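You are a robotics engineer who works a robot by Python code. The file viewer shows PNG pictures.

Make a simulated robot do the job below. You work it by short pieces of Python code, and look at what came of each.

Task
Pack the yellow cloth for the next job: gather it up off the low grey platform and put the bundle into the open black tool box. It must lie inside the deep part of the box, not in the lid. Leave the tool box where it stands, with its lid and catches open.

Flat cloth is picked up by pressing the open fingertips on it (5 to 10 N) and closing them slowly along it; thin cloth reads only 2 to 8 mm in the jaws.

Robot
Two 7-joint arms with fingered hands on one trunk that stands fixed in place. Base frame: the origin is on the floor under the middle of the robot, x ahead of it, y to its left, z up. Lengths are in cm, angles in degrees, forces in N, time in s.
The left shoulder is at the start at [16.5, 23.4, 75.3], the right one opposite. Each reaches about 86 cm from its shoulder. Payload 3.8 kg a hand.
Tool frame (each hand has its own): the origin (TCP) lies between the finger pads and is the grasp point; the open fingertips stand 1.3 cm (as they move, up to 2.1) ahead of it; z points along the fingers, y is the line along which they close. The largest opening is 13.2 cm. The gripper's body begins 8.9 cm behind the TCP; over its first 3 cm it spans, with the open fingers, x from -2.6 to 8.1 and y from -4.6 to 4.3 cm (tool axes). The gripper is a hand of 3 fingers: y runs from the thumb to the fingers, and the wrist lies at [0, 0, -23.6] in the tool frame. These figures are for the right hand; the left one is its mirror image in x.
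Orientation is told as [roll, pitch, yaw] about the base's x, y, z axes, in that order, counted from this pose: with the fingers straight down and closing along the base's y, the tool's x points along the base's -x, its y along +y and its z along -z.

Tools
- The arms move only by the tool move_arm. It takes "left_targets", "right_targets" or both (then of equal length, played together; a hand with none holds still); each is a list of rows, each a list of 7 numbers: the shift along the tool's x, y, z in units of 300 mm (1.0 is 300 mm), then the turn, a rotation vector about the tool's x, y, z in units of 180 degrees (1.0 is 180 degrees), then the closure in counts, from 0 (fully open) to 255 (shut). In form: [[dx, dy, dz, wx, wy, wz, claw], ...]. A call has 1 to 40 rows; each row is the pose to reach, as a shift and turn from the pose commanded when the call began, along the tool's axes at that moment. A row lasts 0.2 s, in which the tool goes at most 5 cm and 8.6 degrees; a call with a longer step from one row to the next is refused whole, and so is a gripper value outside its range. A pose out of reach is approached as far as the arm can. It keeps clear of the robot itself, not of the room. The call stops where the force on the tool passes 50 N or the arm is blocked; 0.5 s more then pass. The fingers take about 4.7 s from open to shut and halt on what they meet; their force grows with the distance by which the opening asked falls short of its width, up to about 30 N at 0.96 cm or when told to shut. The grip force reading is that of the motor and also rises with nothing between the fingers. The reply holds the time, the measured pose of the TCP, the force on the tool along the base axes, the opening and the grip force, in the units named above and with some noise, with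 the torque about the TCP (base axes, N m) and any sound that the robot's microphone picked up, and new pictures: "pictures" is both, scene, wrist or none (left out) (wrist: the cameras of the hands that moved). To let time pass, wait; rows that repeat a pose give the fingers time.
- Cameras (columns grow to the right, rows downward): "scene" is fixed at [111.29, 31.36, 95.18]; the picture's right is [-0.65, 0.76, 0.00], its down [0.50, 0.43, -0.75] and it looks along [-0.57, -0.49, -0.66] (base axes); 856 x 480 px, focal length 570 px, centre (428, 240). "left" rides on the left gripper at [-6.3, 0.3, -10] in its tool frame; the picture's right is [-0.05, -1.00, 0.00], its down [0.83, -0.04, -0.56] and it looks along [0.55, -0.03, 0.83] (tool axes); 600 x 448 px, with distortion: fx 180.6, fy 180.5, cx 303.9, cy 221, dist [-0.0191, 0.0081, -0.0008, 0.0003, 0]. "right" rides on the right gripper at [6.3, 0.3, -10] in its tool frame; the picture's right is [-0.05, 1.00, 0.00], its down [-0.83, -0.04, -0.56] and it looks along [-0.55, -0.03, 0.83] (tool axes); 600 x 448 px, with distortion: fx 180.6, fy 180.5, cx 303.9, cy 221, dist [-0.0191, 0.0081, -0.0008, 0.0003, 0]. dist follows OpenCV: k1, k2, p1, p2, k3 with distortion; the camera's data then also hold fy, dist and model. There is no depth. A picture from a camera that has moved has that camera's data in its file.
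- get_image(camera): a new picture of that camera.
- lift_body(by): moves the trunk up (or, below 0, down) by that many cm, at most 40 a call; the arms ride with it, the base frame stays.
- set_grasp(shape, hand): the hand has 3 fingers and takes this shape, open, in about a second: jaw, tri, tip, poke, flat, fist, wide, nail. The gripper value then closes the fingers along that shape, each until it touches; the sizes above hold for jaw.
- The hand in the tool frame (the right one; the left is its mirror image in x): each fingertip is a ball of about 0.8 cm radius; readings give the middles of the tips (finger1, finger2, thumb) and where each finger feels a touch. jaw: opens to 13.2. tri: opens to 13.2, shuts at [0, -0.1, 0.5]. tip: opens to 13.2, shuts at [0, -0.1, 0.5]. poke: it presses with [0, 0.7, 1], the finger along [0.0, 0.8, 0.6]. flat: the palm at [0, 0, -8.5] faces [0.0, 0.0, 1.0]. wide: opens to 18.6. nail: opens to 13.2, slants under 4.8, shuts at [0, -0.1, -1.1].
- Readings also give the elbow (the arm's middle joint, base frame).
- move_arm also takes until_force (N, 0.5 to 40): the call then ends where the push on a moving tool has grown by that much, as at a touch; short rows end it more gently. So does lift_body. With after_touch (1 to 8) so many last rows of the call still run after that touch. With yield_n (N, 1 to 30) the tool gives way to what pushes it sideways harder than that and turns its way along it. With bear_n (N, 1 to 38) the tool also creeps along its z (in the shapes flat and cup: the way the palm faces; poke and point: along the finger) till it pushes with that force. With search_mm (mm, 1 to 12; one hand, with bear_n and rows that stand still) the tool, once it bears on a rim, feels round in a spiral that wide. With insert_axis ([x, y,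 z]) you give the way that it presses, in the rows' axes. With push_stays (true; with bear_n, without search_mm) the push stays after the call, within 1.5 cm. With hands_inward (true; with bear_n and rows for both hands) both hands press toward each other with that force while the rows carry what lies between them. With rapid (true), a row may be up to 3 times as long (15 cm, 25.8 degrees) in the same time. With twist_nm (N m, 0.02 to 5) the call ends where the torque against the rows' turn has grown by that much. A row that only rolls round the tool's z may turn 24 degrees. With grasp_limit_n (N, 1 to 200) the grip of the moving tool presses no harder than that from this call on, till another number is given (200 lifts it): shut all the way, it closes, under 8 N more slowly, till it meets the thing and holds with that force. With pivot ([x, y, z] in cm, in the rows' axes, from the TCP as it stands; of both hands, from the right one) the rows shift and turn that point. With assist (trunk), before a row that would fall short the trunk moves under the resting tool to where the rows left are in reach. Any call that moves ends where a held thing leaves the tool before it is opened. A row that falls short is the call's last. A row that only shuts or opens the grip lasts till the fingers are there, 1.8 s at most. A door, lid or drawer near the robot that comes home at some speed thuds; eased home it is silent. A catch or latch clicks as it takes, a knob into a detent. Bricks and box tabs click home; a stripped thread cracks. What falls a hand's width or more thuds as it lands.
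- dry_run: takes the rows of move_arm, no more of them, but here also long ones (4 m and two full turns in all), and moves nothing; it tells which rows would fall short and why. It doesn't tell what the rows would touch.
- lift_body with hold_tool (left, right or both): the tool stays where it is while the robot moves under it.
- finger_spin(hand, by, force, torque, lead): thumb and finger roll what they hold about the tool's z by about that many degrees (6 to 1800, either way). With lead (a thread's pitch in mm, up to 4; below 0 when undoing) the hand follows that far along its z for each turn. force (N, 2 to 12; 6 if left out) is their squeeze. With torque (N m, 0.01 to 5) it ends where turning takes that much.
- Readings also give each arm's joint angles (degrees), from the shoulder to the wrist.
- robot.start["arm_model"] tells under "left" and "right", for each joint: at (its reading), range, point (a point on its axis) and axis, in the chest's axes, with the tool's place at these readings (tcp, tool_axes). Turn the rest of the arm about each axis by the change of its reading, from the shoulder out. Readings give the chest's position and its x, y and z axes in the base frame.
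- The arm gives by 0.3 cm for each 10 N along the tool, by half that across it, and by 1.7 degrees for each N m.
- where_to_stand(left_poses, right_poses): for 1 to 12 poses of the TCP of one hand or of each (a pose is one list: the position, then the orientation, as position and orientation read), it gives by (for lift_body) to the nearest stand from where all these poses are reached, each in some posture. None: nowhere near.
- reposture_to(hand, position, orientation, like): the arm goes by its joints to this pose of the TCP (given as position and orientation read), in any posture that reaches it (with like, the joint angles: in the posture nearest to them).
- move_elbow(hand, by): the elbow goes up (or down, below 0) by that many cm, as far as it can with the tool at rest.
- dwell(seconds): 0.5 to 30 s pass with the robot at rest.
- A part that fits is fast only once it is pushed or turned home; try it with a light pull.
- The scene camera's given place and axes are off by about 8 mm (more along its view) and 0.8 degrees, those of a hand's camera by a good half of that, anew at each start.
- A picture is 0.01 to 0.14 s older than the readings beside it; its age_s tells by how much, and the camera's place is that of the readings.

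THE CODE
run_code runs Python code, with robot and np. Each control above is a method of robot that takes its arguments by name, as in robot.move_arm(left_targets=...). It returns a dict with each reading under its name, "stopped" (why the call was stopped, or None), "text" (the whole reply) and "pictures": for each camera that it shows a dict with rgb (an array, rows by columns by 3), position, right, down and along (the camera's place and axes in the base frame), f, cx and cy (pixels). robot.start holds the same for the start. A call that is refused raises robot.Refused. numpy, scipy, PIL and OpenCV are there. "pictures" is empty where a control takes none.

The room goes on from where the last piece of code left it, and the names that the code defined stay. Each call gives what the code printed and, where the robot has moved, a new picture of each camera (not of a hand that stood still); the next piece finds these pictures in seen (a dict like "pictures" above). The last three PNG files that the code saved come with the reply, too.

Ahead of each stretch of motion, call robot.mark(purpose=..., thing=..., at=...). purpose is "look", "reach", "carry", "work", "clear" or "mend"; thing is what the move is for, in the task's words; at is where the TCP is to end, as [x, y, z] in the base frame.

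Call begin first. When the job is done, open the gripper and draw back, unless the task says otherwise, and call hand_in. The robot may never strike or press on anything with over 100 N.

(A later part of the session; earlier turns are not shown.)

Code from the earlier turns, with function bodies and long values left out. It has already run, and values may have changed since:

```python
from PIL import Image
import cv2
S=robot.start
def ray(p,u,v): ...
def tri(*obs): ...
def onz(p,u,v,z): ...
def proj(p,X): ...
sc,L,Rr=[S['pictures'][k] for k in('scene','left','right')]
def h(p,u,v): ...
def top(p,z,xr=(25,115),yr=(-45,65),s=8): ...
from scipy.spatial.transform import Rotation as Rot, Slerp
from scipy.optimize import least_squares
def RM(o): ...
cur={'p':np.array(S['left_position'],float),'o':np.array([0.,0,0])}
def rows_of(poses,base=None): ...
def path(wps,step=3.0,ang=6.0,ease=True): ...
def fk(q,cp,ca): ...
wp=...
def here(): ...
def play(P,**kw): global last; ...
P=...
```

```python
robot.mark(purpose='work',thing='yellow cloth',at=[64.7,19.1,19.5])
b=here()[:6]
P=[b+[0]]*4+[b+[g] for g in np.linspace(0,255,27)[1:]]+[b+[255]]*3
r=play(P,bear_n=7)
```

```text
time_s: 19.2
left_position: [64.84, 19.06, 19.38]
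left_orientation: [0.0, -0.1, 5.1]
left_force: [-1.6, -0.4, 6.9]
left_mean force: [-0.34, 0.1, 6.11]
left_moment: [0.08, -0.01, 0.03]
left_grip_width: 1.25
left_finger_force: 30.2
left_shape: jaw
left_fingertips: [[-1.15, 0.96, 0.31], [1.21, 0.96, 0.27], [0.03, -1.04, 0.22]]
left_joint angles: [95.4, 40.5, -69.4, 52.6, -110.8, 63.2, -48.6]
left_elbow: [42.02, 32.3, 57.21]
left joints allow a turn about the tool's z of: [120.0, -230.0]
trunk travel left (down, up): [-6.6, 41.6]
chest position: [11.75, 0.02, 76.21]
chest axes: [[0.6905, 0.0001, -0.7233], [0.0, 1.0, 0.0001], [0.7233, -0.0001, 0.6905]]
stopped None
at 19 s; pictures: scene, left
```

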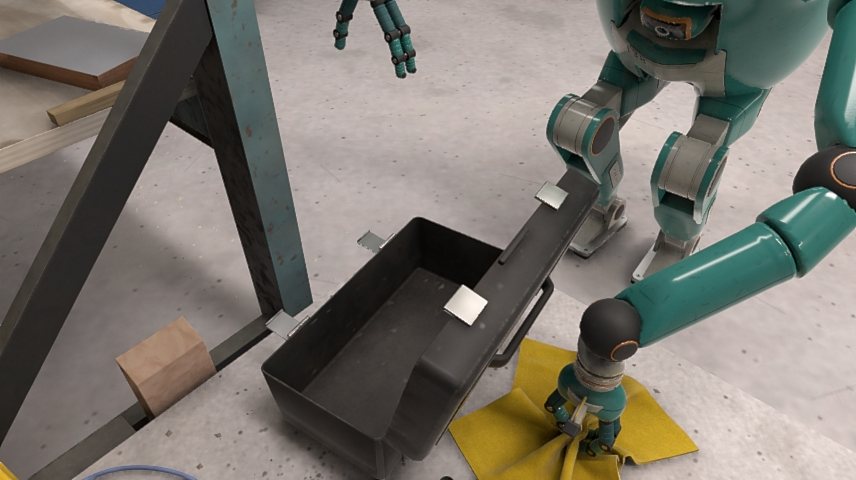

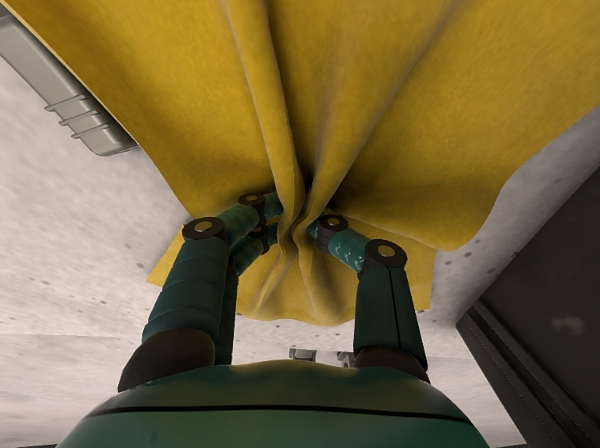

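```python
G=dict(seen)
p=seen['left']
for uv in [(138,147),(100,155),(0,50),(10,10)]: print(uv,onz(p,*uv,18.2),onz(p,*uv,19.5))
Image.fromarray(p['rgb'][:224,:300]).resize((1200,896),Image.LANCZOS).save('z1.png')
Image.fromarray(seen['scene']['rgb'][300:,400:740]).resize((1360,720),Image.LANCZOS).save('z2.png')
Image.fromarray(top(p,18.5,xr=(40,90),yr=(-5,50),s=14)).save('z3.png')
print(onz(seen['scene'],446,478,18))
```

```text
(138, 147) [67.4 29.4 18.2] [67.8 28.3 19.5]
(100, 155) [66.6 31.9 18.2] [67.1 30.5 19.5]
(0, 50) [70.8 33.8 18.2] [70.8 32.2 19.5]
(10, 10) [72.2 32.4 18.2] [72.1 30.9 19.5]
[81.2  8.8 18. ]
at 19 s; pictures: z1.png, z2.png, z3.png
```

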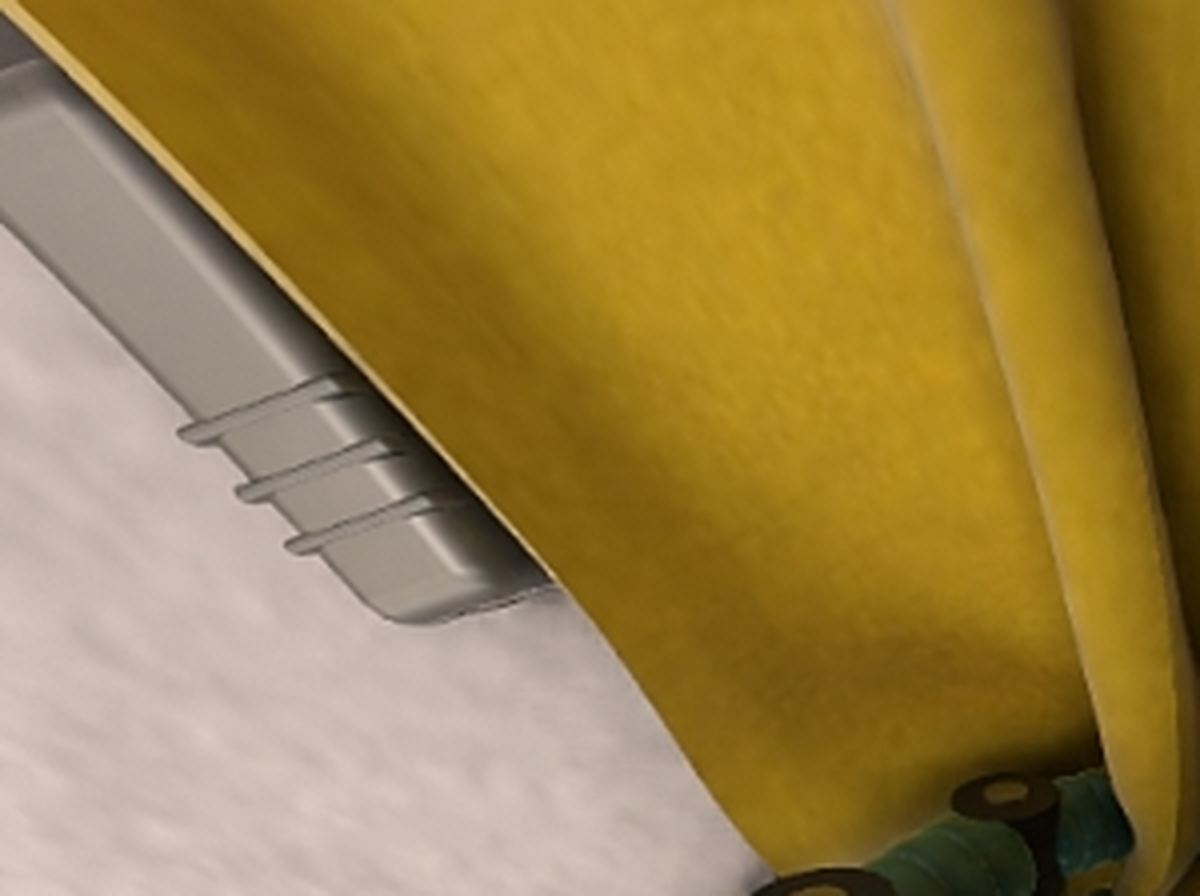

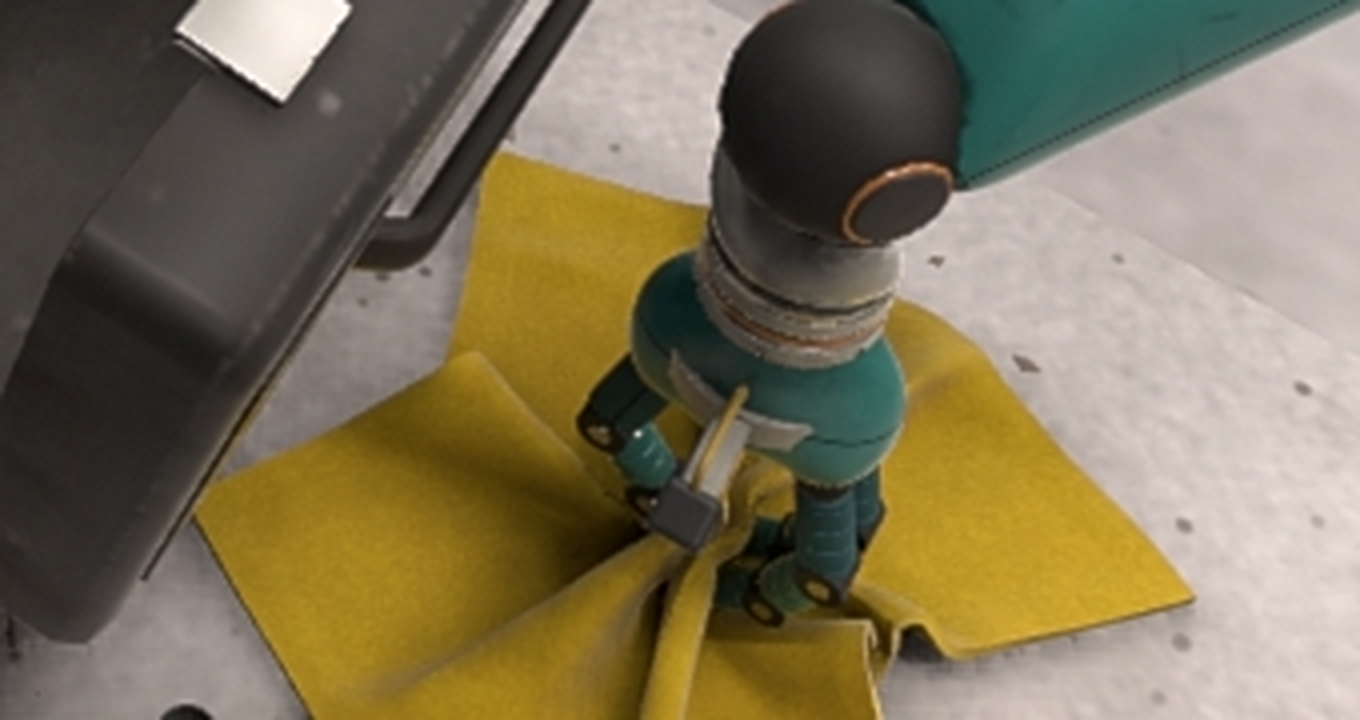

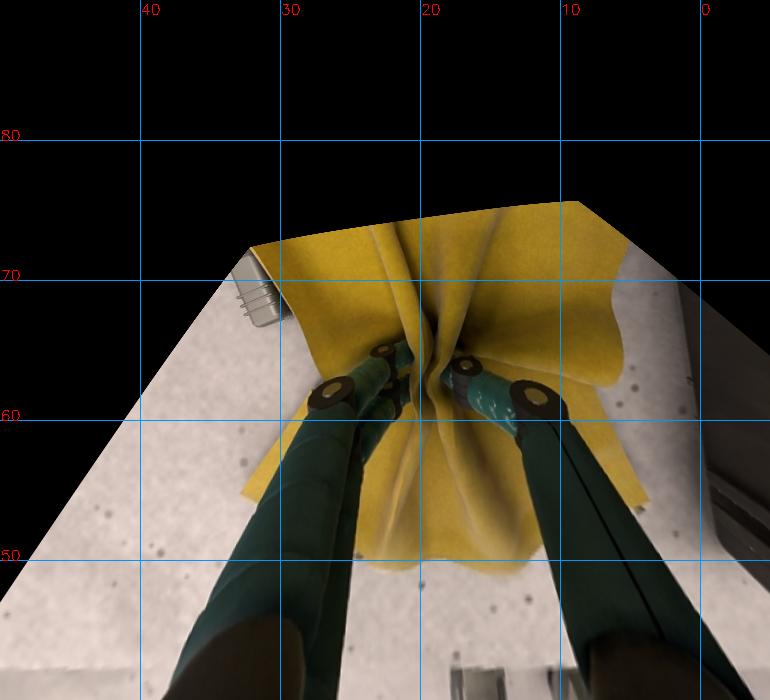

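```python
P1=path([here(),[64.8,19.3,27,0,0,5,255],[64,21.5,40,0,-4,5,255],[63,23,54,0,-14,5,255]],step=1.7)
print(robot.dry_run(left_targets=rows_of(P1))['text'])
robot.mark(purpose='carry',thing='yellow cloth',at=[66,-11,28])
r=play(P1)
```

```text
every row is in reach
left fingertips at the last pose, as now bent (base frame): [[64.1, 24.1, 53.7], [61.7, 23.9, 53.1], [63.0, 22.0, 53.5]]
time_s: 24.1
left_position: [62.75, 23.09, 53.57]
left_orientation: [0.0, -13.7, 5.0]
left_force: [-0.8, 0.2, -0.7]
left_moment: [0.02, 0.0, 0.01]
left_grip_width: 1.21
left_finger_force: 29.8
left_shape: jaw
left_fingertips: [[-1.15, 0.96, 0.31], [1.21, 0.85, 0.3], [0.03, -1.04, 0.22]]
left_joint angles: [110.3, 76.2, -55.5, 108.9, -103.7, 89.7, -27.0]
left_elbow: [39.11, 46.29, 73.75]
left joints allow a turn about the tool's z of: [140.0, -200.0]
trunk travel left (down, up): [-6.6, 41.6]
chest position: [11.78, 0.03, 76.21]
chest axes: [[0.6902, -0.0001, -0.7236], [0.0, 1.0, -0.0001], [0.7236, 0.0, 0.6902]]
stopped None
at 24 s; pictures: scene, left
```

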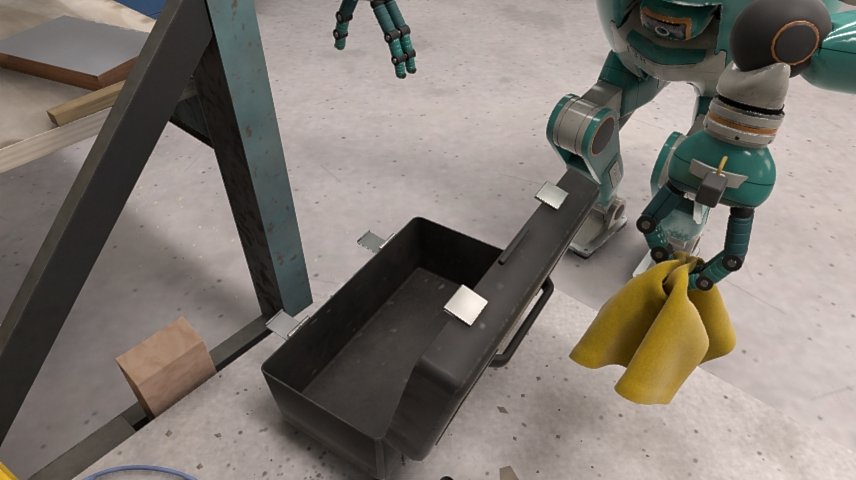

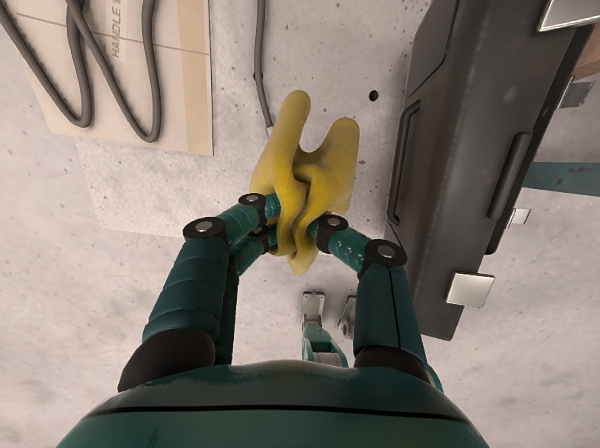

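```python
H=dict(seen);p=seen['left'];s=seen['scene']
print(tri((s,571,356),(p,347,118)),tri((s,640,402),(p,298,91)),tri((s,735,340),(p,252,185)))
Image.fromarray(p['rgb'][40:320,170:470]).resize((1050,980),Image.LANCZOS).save('z1.png')
Image.fromarray(s['rgb'][200:480,480:800]).resize((1120,980),Image.LANCZOS).save('z2.png')
Image.fromarray(top(p,18.5,xr=(30,110),yr=(-25,65),s=10)).save('z3.png')
```

```text
(array([71.1, 18.7, 43.1]), [0.76, 0.76]) (array([72.3, 25.7, 44. ]), [0.78, 0.78]) (array([62.9, 29.6, 48.1]), [1.66, 1.66])
at 24 s; pictures: z1.png, z2.png, z3.png
```

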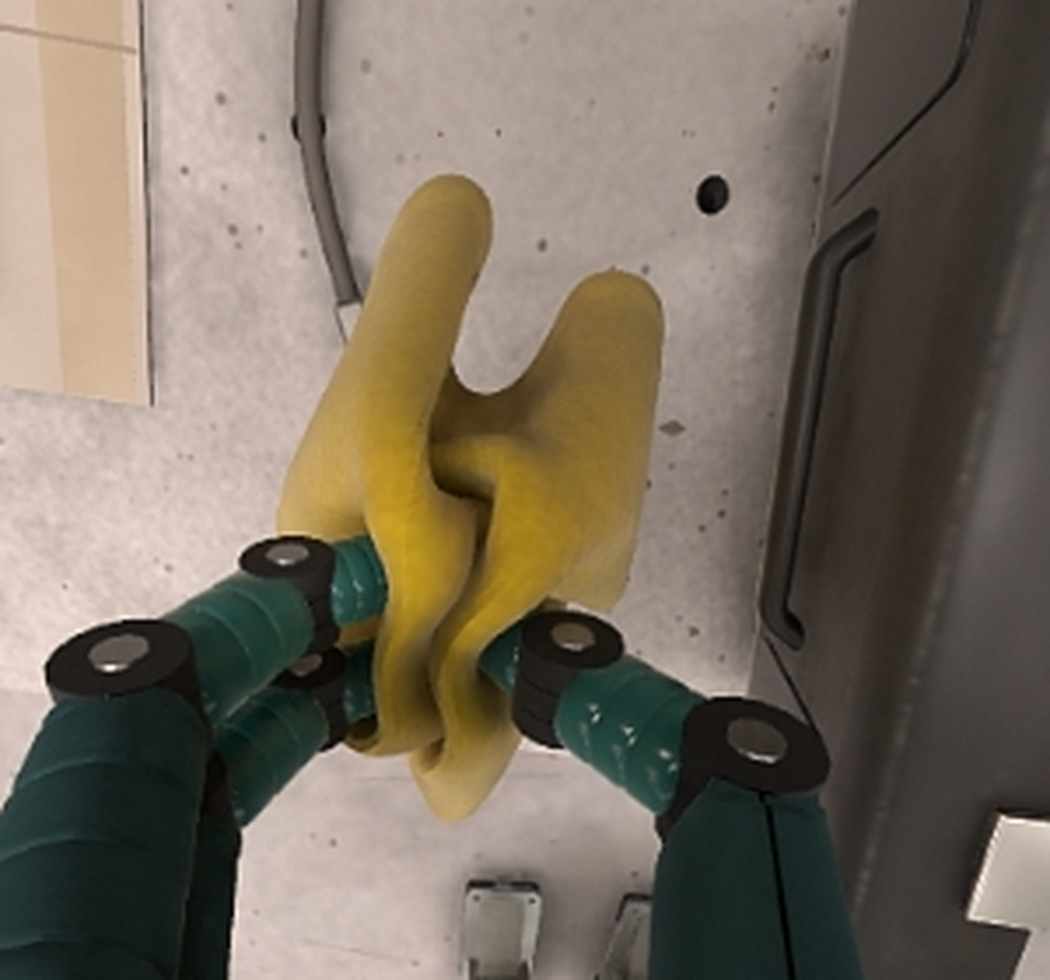

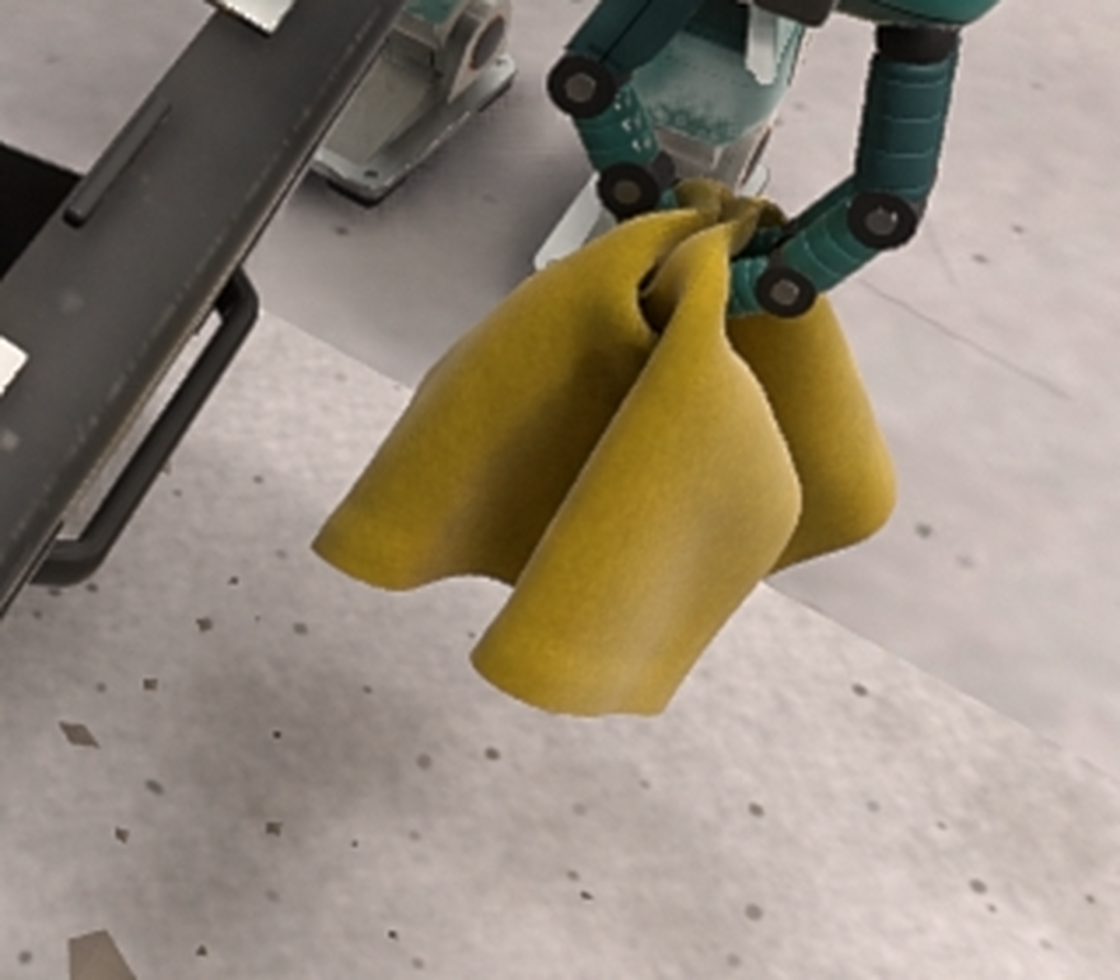

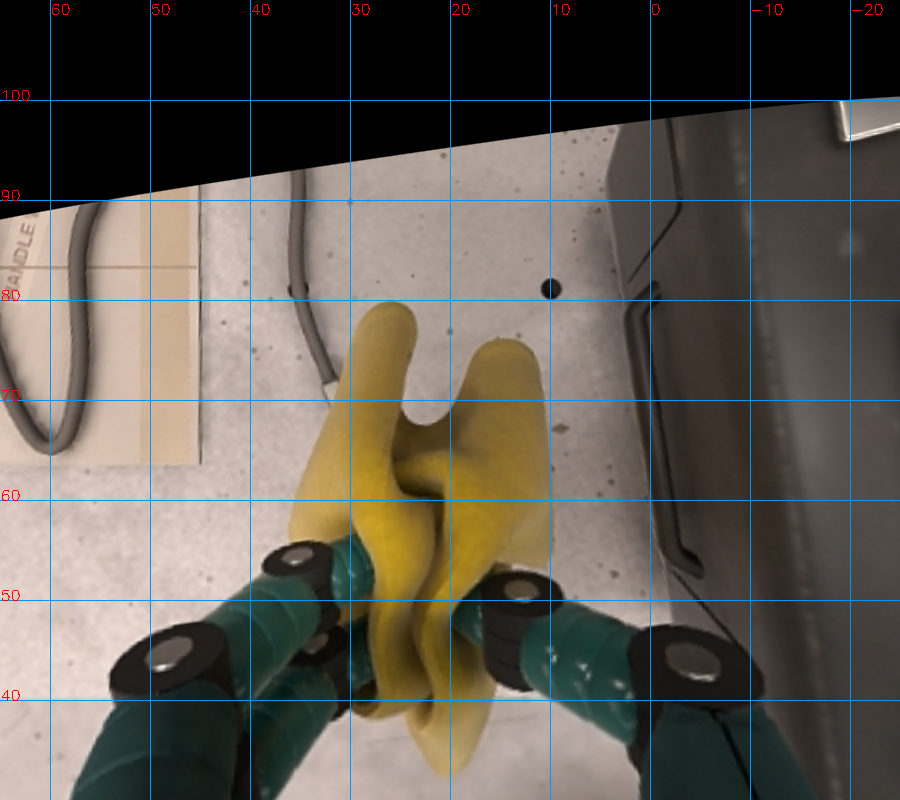

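```python
P2=path([here(),[64,21.5,66,0,-24,6,255],[65.5,15,73,0,-31,7,255],[67,4,74,-3,-32,8,255],[68,-7,71,-4,-30,8,255],[68.5,-10.2,62,-4,-26,8,255],[68.5,-10.4,50,-4,-22,8,255]],step=2.6)
t=robot.dry_run(left_targets=rows_of(P2))['text'];print(len(P2),t)
if t.startswith('every row'):
    r=play(P2)
    print(fk(r['left_joint angles'],r['chest position'],r['chest axes'])[2].round(1))
```

```text
28 every row is in reach
left fingertips at the last pose, as now bent (base frame): [[69.5, -9.2, 49.8], [67.3, -9.6, 48.9], [68.5, -11.4, 49.6]]
time_s: 30.8
left_position: [68.19, -10.4, 49.78]
left_orientation: [-4.2, -22.0, 7.9]
left_force: [0.6, 0.6, -0.4]
left_moment: [0.0, 0.01, -0.01]
left_grip_width: 1.1
left_finger_force: 30.4
left_shape: jaw
left_fingertips: [[-1.15, 0.96, 0.31], [1.21, 0.85, 0.3], [0.03, -1.04, 0.22]]
left_joint angles: [129.1, 23.7, -74.8, 69.7, -118.6, 82.6, -7.5]
left_elbow: [47.89, 17.84, 72.07]
left joints allow a turn about the tool's z of: [170.0, -200.0]
trunk travel left (down, up): [-6.6, 41.6]
chest position: [11.78, 0.03, 76.21]
chest axes: [[0.6902, 0.0, -0.7236], [0.0, 1.0, 0.0], [0.7236, 0.0, 0.6902]]
stopped None
[[ 13.2  17.4  74.8]
 [ 16.6  23.3  75.8]
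 [ 26.1  22.6  74.6]
 [ 48.2  17.9  72. ]
 [ 53.7   9.6  71.6]
 [ 59.3  -9.9  71.6]
 [ 61.4 -10.   66.5]]
at 31 s; pictures: scene, left
```

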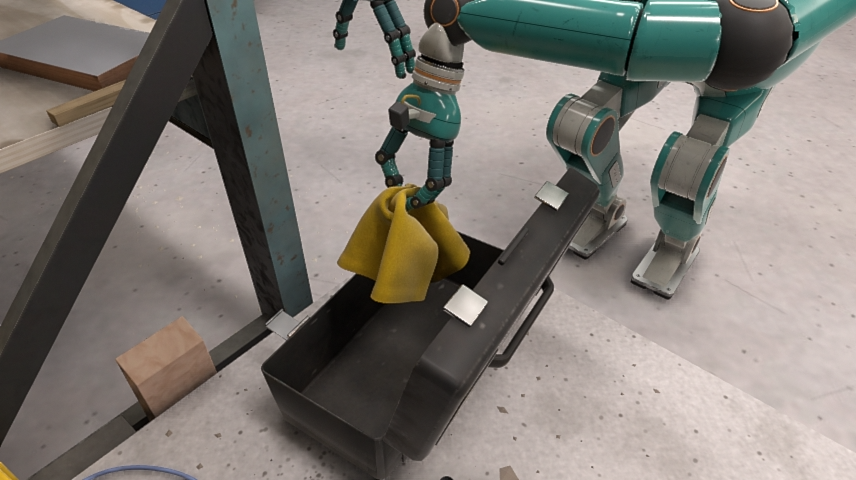

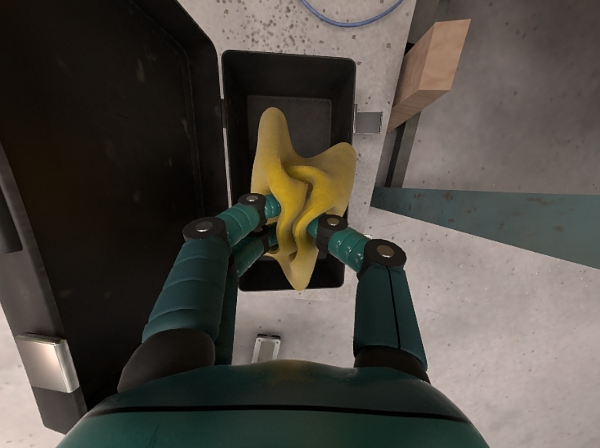

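```python
J=dict(seen);p=seen['left'];s=seen['scene']
ax=np.array([np.cos(np.radians(8.6)),np.sin(np.radians(8.6)),0]);ay=np.array([-ax[1],ax[0],0]);C0=np.array([69.7,-9.7,0])
def bx(X): X=np.array(X)-C0;return np.array([X@ax,X@ay,X[2]]).round(1)
for a,b in [((338,263),(350,145)),((378,300),(272,108)),((468,262),(255,250))]:
    X,e=tri((s,*a),(p,*b));print(X,e,bx(X))
print('rim',[(onz(p,*uv,29.8),bx(onz(p,*uv,29.8))) for uv in[(222,50),(356,59),(343,287),(240,291)]])
print('tcp',bx(cur['p']))
Image.fromarray(((p['rgb'][30:320,170:450]/255.)**.6*255).astype('uint8')).resize((980,1015),Image.LANCZOS).save('z1.png')
Image.fromarray(s['rgb'][130:430,240:560]).resize((1120,1050),Image.LANCZOS).save('z2.png')
cp,ca=last['chest position'],last['chest axes']
def swivel(pts):
    sh,e,w=pts[1],pts[3],pts[5];u=(w-sh)/np.linalg.norm(w-sh);v=e-sh-u*((e-sh)@u);up=np.array([0,0,1.])-u*u[2];up/=np.linalg.norm(up)
    return np.degrees(np.arctan2(v@up,v@np.cross(up,u)))
for q in (S['left_joint angles'],[96.0,45.8,-68.8,60.9,-110.5,66.5,-45.7],[110.3,76.2,-55.5,108.9,-103.7,89.7,-27.0],last['left_joint angles']): print('sw',swivel(fk(q,cp,ca)[2]))
def ik(P,sw):
    def f(q):
        t,R,pts=fk(q,cp,ca);return np.r_[t-P[:3],30*Rot.from_matrix(R.T@RM(P[3:6])).as_rotvec(),.2*(swivel(pts)-sw)]
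    o=least_squares(f,last['left_joint angles']);return o.x,fk(o.x,cp,ca)[2],o.cost
lid=np.array([np.array([47.8,3.1,50])+ax*t+ay*k for t in np.arange(0,40,1.) for k in(0,2.5,5)]+[[56.2+i,2.8,51.2] for i in(-2,0,2)])
def clr(pts):
    a=pts[5];d=pts[4]-a;d/=np.linalg.norm(d)
    A=np.array([a+d*t for t in range(30)]+[pts[3]])
    return np.linalg.norm(A[:,None]-lid[None],axis=2).min()
for P in ([68,-9.5,38,0,-22,8],[67,-10,34,0,-22,8],[66,-10.5,30,0,-22,8],[64,-11,30,0,-22,8],[64,-11,28,0,-22,8],[64,-11,28,5,-30,8],[64,-11,28,5,-38,8],[66,-11,28,5,-38,8],[63,-11,27,6,-32,8],[65,-11,26,6,-42,8]):
    out=[]
    for sw in (-20,-10,0,15):
        q,pts,c=ik(np.array(P,float),sw);out.append(round(clr(pts),1))
    print(P,out,'reach',np.linalg.norm(pts[5]-pts[1]).round(1),q.round())
```

```text
[ 75.7 -15.7  39.9] [0.1, 0.1] [ 5.  -6.8 39.9]
[77.5 -6.4 40.4] [0.13, 0.13] [ 8.2  2.1 40.4]
[59.2 -5.5 34.3] [0.2, 0.2] [-9.8  5.7 34.3]
rim [(array([87.5,  2.9, 29.8]), array([19.5,  9.8, 29.8])), (array([ 90.6, -17. ,  29.8]), array([ 19.6, -10.3,  29.8])), (array([ 51.9, -22.9,  29.8]), array([-19.6, -10.4,  29.8])), (array([48.9, -3.1, 29.8]), array([-19.6,   9.6,  29.8]))]
tcp [-1.3 -0.5 50. ]
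sw -21.228174161001004
sw -4.138424616244182
sw -5.691730849586732
sw -5.872103667254207
[68, -9.5, 38, 0, -22, 8] [np.float64(9.6), np.float64(10.8), np.float64(11.9), np.float64(13.3)] reach 56.9 [ 130.   17.  -99.   59. -109.   66.   -2.]
[67, -10, 34, 0, -22, 8] [np.float64(6.9), np.float64(7.9), np.float64(8.9), np.float64(10.4)] reach 57.7 [ 127.   14. -101.   55. -111.   63.   -1.]
[66, -10.5, 30, 0, -22, 8] [np.float64(5.0), np.float64(5.6), np.float64(6.4), np.float64(7.8)] reach 58.8 [ 123.   10. -103.   50. -113.   60.   -0.]
[64, -11, 30, 0, -22, 8] [np.float64(5.2), np.float64(6.0), np.float64(6.8), np.float64(8.2)] reach 57.7 [ 123.   11. -104.   55. -114.   61.    5.]
[64, -11, 28, 0, -22, 8] [np.float64(4.1), np.float64(5.2), np.float64(5.9), np.float64(7.1)] reach 58.5 [ 121.    9. -105.   51. -115.   59.    3.]
[64, -11, 28, 5, -30, 8] [np.float64(3.9), np.float64(4.9), np.float64(6.2), np.float64(8.1)] reach 59.1 [ 120.    4. -107.   48. -123.   65.   10.]
[64, -11, 28, 5, -38, 8] [np.float64(3.5), np.float64(4.1), np.float64(5.1), np.float64(7.1)] reach 58.6 [ 119.    3. -109.   50. -133.   68.   19.]
[66, -11, 28, 5, -38, 8] [np.float64(3.6), np.float64(4.3), np.float64(5.3), np.float64(7.1)] reach 59.8 [ 118.    1. -108.   44. -132.   65.   15.]
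[63, -11, 27, 6, -32, 8] [np.float64(3.7), np.float64(4.4), np.float64(5.5), np.float64(7.4)] reach 59.1 [ 119.    2. -108.   48. -125.   66.   14.]
[65, -11, 26, 6, -42, 8] [np.float64(4.7), np.float64(4.6), np.float64(5.0), np.float64(6.2)] reach 60.5 [ 115.   -3. -111.   39. -136.   65.   19.]
at 31 s; pictures: z1.png, z2.png
```

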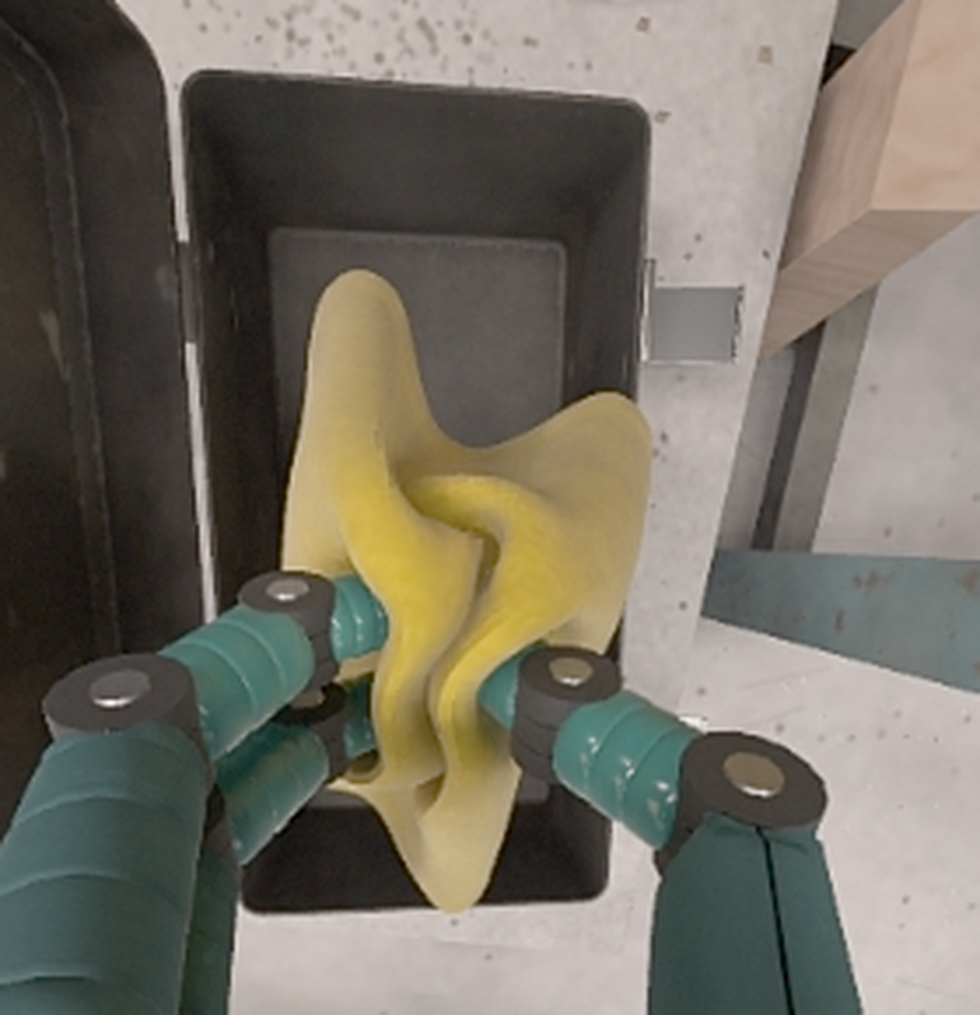

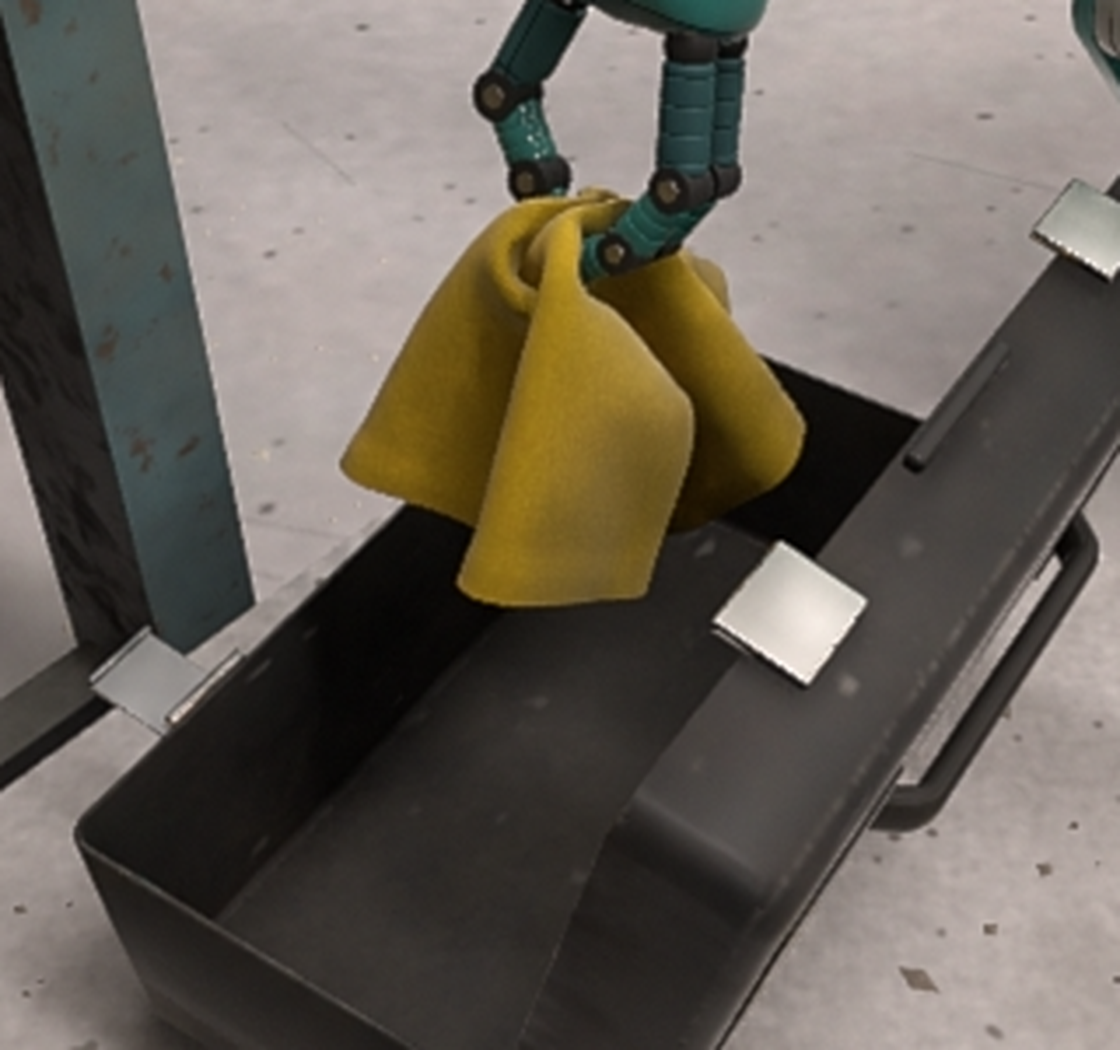

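```python
import itertools
for z in (32,30,28):
    res=[]
    for x,dy,ro,pi in itertools.product((63,65,67),(-1,),(-4,0,4),(-10,-16,-22)):
        y=-9.95+(x-69.7)*np.tan(np.radians(8.6))+dy
        P=np.array([x,y,z,ro,pi,8.]);q,pts,c=ik(P,-6);re=np.linalg.norm(pts[5]-pts[1])
        if re<58.9: res.append((round(clr(pts),1),P.round(1).tolist(),round(re,1)))
    res.sort(reverse=True);print(z,*res[:6],sep='\n')
for sw in (-6,15,30,45,60):
    q,pts,c=ik(np.array([65,-11,28,-3,-22,8.]),sw);q2,p2,_=ik(np.array(here()[:6]),sw);print(sw,clr(pts).round(1),q.round(),pts[3].round(1),'now',q2.round(),p2[3].round(1))
pts=fk(last['left_joint angles'],cp,ca)[2]
for X in pts[3:6]: print(proj(s,X),((X-s['position'])@s['along'])/570.5)
Image.fromarray(s['rgb'][0:140,400:856]).resize((1368,420),Image.LANCZOS).save('z1.png')
```

```text
32
(np.float64(8.7), [63.0, -12.0, 32.0, 4.0, -22.0, 8.0], np.float64(58.1))
(np.float64(8.1), [63.0, -12.0, 32.0, 0.0, -16.0, 8.0], np.float64(57.9))
(np.float64(7.9), [63.0, -12.0, 32.0, 0.0, -22.0, 8.0], np.float64(56.8))
(np.float64(7.7), [63.0, -12.0, 32.0, -4.0, -10.0, 8.0], np.float64(58.1))
(np.float64(7.6), [65.0, -11.7, 32.0, 0.0, -22.0, 8.0], np.float64(58.0))
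(np.float64(7.3), [65.0, -11.7, 32.0, -4.0, -16.0, 8.0], np.float64(58.0))
30
(np.float64(7.8), [63.0, -12.0, 30.0, 4.0, -22.0, 8.0], np.float64(58.9))
(np.float64(7.0), [63.0, -12.0, 30.0, 0.0, -16.0, 8.0], np.float64(58.7))
(np.float64(6.9), [63.0, -12.0, 30.0, 0.0, -22.0, 8.0], np.float64(57.6))
(np.float64(6.6), [65.0, -11.7, 30.0, 0.0, -22.0, 8.0], np.float64(58.8))
(np.float64(6.4), [63.0, -12.0, 30.0, -4.0, -10.0, 8.0], np.float64(58.8))
(np.float64(6.1), [63.0, -12.0, 30.0, -4.0, -16.0, 8.0], np.float64(57.5))
28
(np.float64(5.9), [63.0, -12.0, 28.0, 0.0, -22.0, 8.0], np.float64(58.5))
(np.float64(5.1), [63.0, -12.0, 28.0, -4.0, -22.0, 8.0], np.float64(57.3))
(np.float64(5.0), [63.0, -12.0, 28.0, -4.0, -16.0, 8.0], np.float64(58.4))
(np.float64(4.8), [65.0, -11.7, 28.0, -4.0, -22.0, 8.0], np.float64(58.5))
-6 4.6 [ 113.   11.  -86.   52. -131.   64.   -4.] [43.8 13.9 61. ] now [ 129.   23.  -75.   69. -119.   83.   -8.] [48.2 17.7 72.2]
15 6.3 [ 121.   11. -104.   52. -115.   56.    3.] [45.  12.5 64.6] now [ 140.   25.  -94.   69. -103.   71.   -4.] [48.3 17.1 77.8]
30 7.7 [ 127.    8. -117.   52. -104.   49.    5.] [45.1 10.9 67.1] now [ 148.   23. -107.   69.  -91.   62.   -2.] [47.6 15.7 81.5]
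45 9.0 [ 132.    5. -130.   51.  -91.   42.    7.] [44.7  8.9 69.1] now [ 155.   20. -121.   69.  -79.   53.   -3.] [46.3 13.6 84.7]
60 10.2 [ 136.    0. -142.   51.  -77.   35.    5.] [43.8  6.7 70.7] now [ 162.   15. -133.   68.  -64.   45.   -7.] [44.5 10.9 87.1]
[[733.19410518  41.27874952]] 0.10119899281913303
[[631.09754815  39.98422576]] 0.10338704632195782
[[450.78894449  11.03957165]] 0.11453758797369097
at 31 s; pictures: z1.png
```

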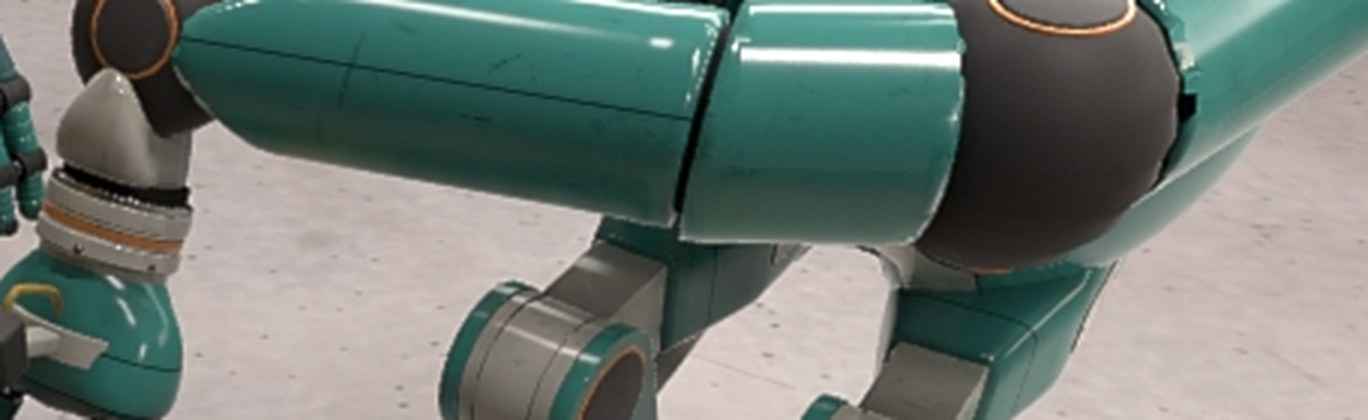

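```python
P3=path([here(),[68,-10.1,41,-2,-22,8,255],[66.3,-10.6,35,-1,-22,8,255],[64,-11.5,30,0,-22,8,255]],step=1.4)
t=robot.dry_run(left_targets=rows_of(P3))['text'];print(len(P3),t)
if t.startswith('every row'):
    robot.mark(purpose='carry',thing='yellow cloth',at=[64,-11.5,30])
    r=play(P3)
    pts=fk(r['left_joint angles'],r['chest position'],r['chest axes'])[2];print(pts.round(1),clr(pts),swivel(pts))
```

```text
17 every row is in reach
left fingertips at the last pose, as now bent (base frame): [[64.9, -10.3, 29.9], [62.7, -10.7, 29.0], [64.0, -12.5, 29.5]]
time_s: 35.6
left_position: [63.77, -11.5, 29.8]
left_orientation: [-0.3, -22.0, 7.8]
left_force: [-0.1, 0.1, -0.5]
left_moment: [0.0, -0.02, -0.03]
left_grip_width: 1.1
left_finger_force: 29.7
left_shape: jaw
left_fingertips: [[-1.23, 1.0, 0.43], [1.21, 0.85, 0.3], [0.03, -1.04, 0.22]]
left_joint angles: [114.2, 11.0, -85.6, 54.6, -130.5, 69.4, -1.6]
left_elbow: [43.94, 13.24, 61.75]
left joints allow a turn about the tool's z of: [180.0, -190.0]
trunk travel left (down, up): [-6.6, 41.6]
chest position: [11.78, 0.03, 76.21]
chest axes: [[0.6902, 0.0, -0.7236], [0.0, 1.0, 0.0], [0.7236, 0.0, 0.6902]]
stopped None
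[[ 13.2  17.4  74.8]
 [ 16.4  23.5  75.3]
 [ 25.   21.3  71.4]
 [ 44.1  13.5  61.8]
 [ 49.4   5.9  58. ]
 [ 55.1 -12.5  51.7]
 [ 57.2 -12.2  46.6]] 6.307731678171802 -6.177479182883554
at 36 s; pictures: scene, left
```

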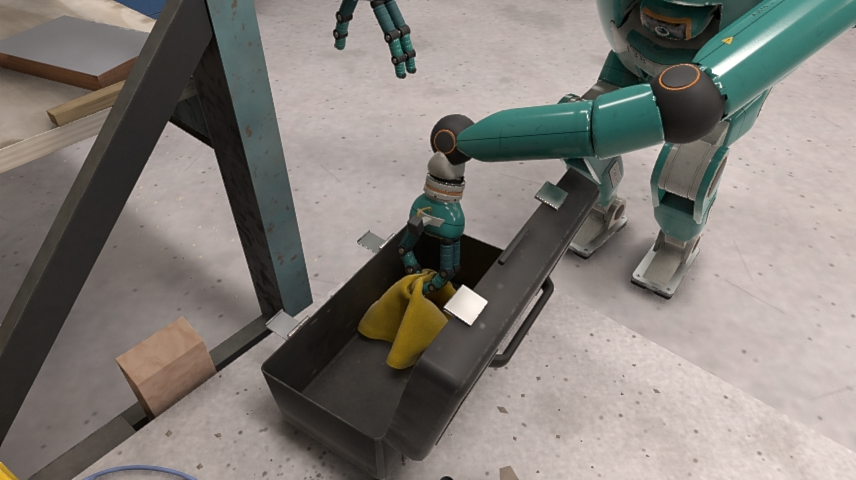

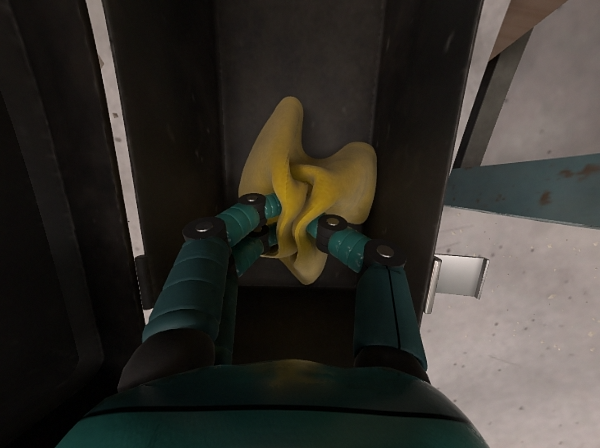

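```python
robot.mark(purpose='clear',thing='yellow cloth',at=[58,-10,60])
b=here()[:6]
r=play([b+[180],b+[90]])
```

```text
time_s: 37.4
left_position: [63.78, -11.49, 29.8]
left_orientation: [-0.3, -22.0, 7.8]
left_force: [-0.1, 0.6, 0.0]
left_mean force: [-0.18, 0.02, -0.19]
left_moment: [0.0, -0.01, -0.05]
left_grip_width: 8.26
left_finger_force: 0.0
left_shape: jaw
left_fingertips: [[-1.16, 5.1, 0.53], [1.19, 5.05, 0.53], [0.0, -5.13, 0.43]]
left_joint angles: [114.1, 11.0, -85.5, 54.6, -130.4, 69.4, -1.6]
left_elbow: [43.94, 13.24, 61.75]
left joints allow a turn about the tool's z of: [180.0, -190.0]
trunk travel left (down, up): [-6.6, 41.6]
chest position: [11.78, 0.03, 76.21]
chest axes: [[0.6902, 0.0, -0.7236], [0.0, 1.0, 0.0], [0.7236, 0.0, 0.6902]]
stopped None
at 38 s; pictures: scene, left
```

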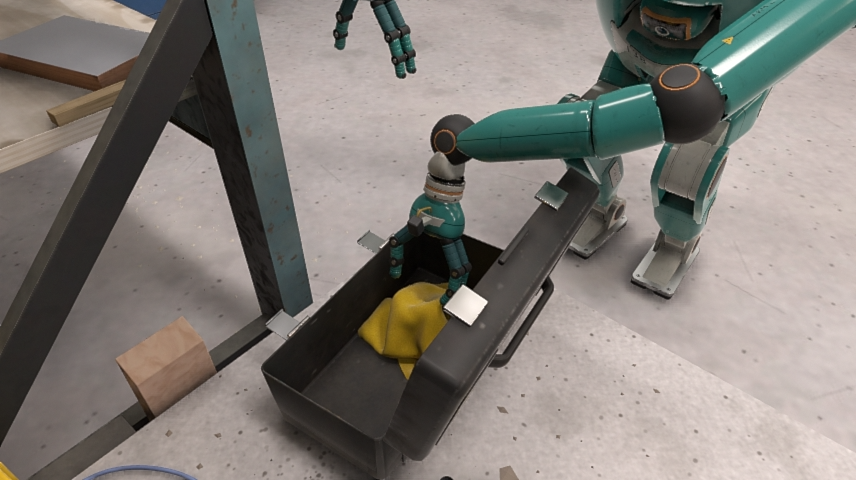

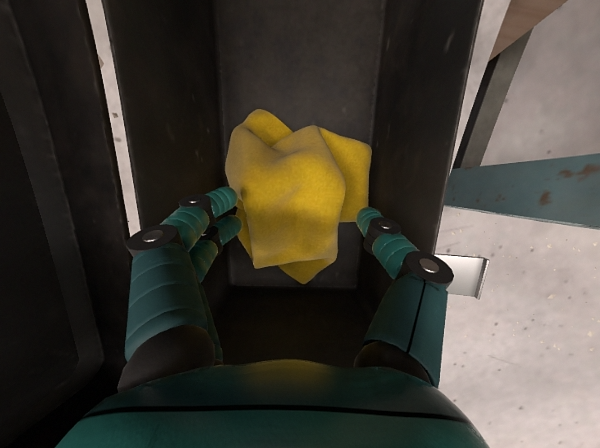

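```python
P4=path([here(),[62.5,-11.6,36,0,-22,8,90],[60.5,-10.5,48,0,-20,8,45],[59,-8,61,0,-18,8,0]],step=2.5)
t=robot.dry_run(left_targets=rows_of(P4))['text'];print(len(P4),t)
if t.startswith('every row'):
    robot.mark(purpose='clear',thing='yellow cloth',at=[59,-8,61])
    r=play(P4)
```

```text
15 every row is in reach
left fingertips at the last pose, as now bent (base frame): [[59.5, -2.8, 60.6], [57.2, -3.1, 59.9], [59.7, -13.0, 60.4]]
time_s: 40.9
left_position: [59.25, -7.99, 60.9]
left_orientation: [0.0, -18.2, 7.9]
left_force: [-0.3, 0.2, -0.3]
left_moment: [-0.01, 0.03, 0.0]
left_grip_width: 13.19
left_finger_force: 0.2
left_shape: jaw
left_fingertips: [[-1.18, 7.39, 0.53], [1.19, 7.44, 0.49], [-0.02, -7.55, 0.46]]
left_joint angles: [139.2, 30.6, -70.7, 89.1, -104.1, 100.2, 4.5]
left_elbow: [48.46, 20.41, 78.87]
left joints allow a turn about the tool's z of: [170.0, -170.0]
trunk travel left (down, up): [-6.6, 41.6]
chest position: [11.79, 0.03, 76.17]
chest axes: [[0.69, 0.0, -0.7238], [0.0, 1.0, 0.0], [0.7238, 0.0, 0.69]]
stopped None
at 41 s; pictures: scene, left
```

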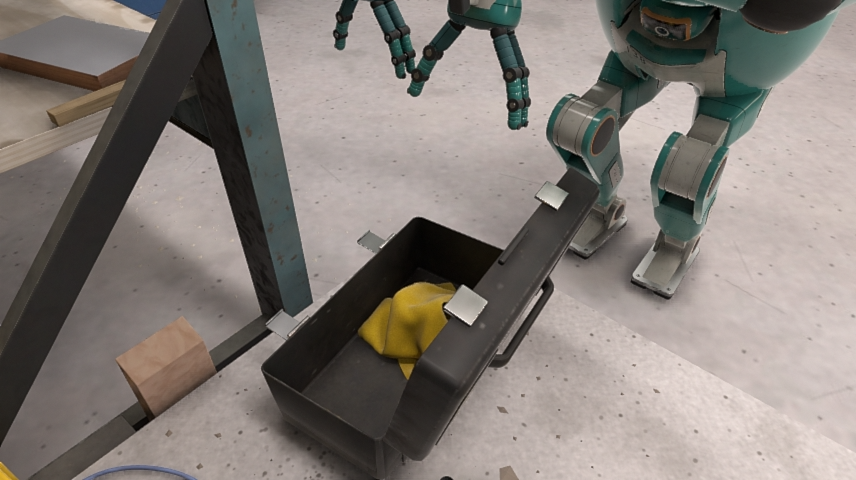

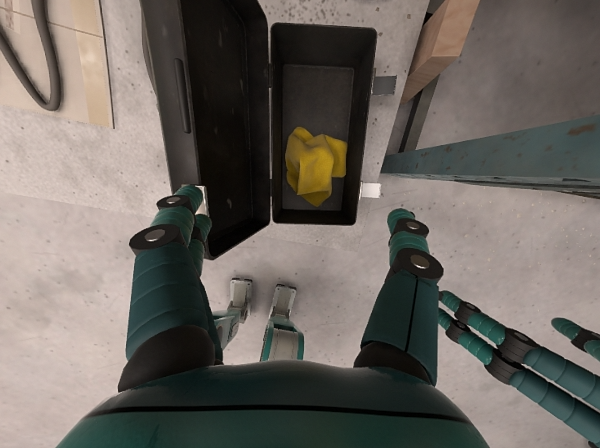

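```python
p=seen['left'];s=seen['scene']
Image.fromarray(((p['rgb'][100:240,250:390]/255.)**.7*255).astype('uint8')).resize((840,840),Image.LANCZOS).save('z1.png')
Image.fromarray(np.hstack([s['rgb'][150:480,240:620],np.clip(np.abs(s['rgb'].astype(int)-sc['rgb'])*3,0,255).astype('uint8')[150:480,240:620]])).resize((1520,660),Image.LANCZOS).save('z2.png')
def ym(q):
    hsv=cv2.cvtColor(q['rgb'],cv2.COLOR_RGB2HSV);return (hsv[...,0]>17)&(hsv[...,0]<33)&(hsv[...,1]>110)&(hsv[...,2]>40)
V=np.stack(np.meshgrid(np.arange(50,85,.5),np.arange(-22,3,.5),np.arange(18,36,.5)),-1).reshape(-1,3)
ok=np.ones(len(V),bool)
for q in(p,s):
    uv=proj(q,V).round().astype(int);m=ym(q);uv[:,0]=uv[:,0].clip(0,m.shape[1]-1);uv[:,1]=uv[:,1].clip(0,m.shape[0]-1);ok&=m[uv[:,1],uv[:,0]]
print('hull',V[ok].min(0),V[ok].max(0))
q=robot.get_image(camera='right')['pictures']['right']
Image.fromarray(((q['rgb'][90:290,320:520]/255.)**.7*255).astype('uint8')).resize((900,900),Image.LANCZOS).save('z3.png')
print(tri((s,392,298),(p,323,136)),tri((s,422,283),(p,334,160)),onz(s,508,472,18.2))
```

```text
hull [ 52.5 -20.   18. ] [73.  -3.  35.5]
(array([ 69.9, -10.9,  31.2]), [0.43, 0.43]) (array([ 64.5, -12.5,  30. ]), [1.85, 1.85]) [75.  14.9 18.2]
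at 41 s; pictures: z1.png, z2.png, z3.png
```

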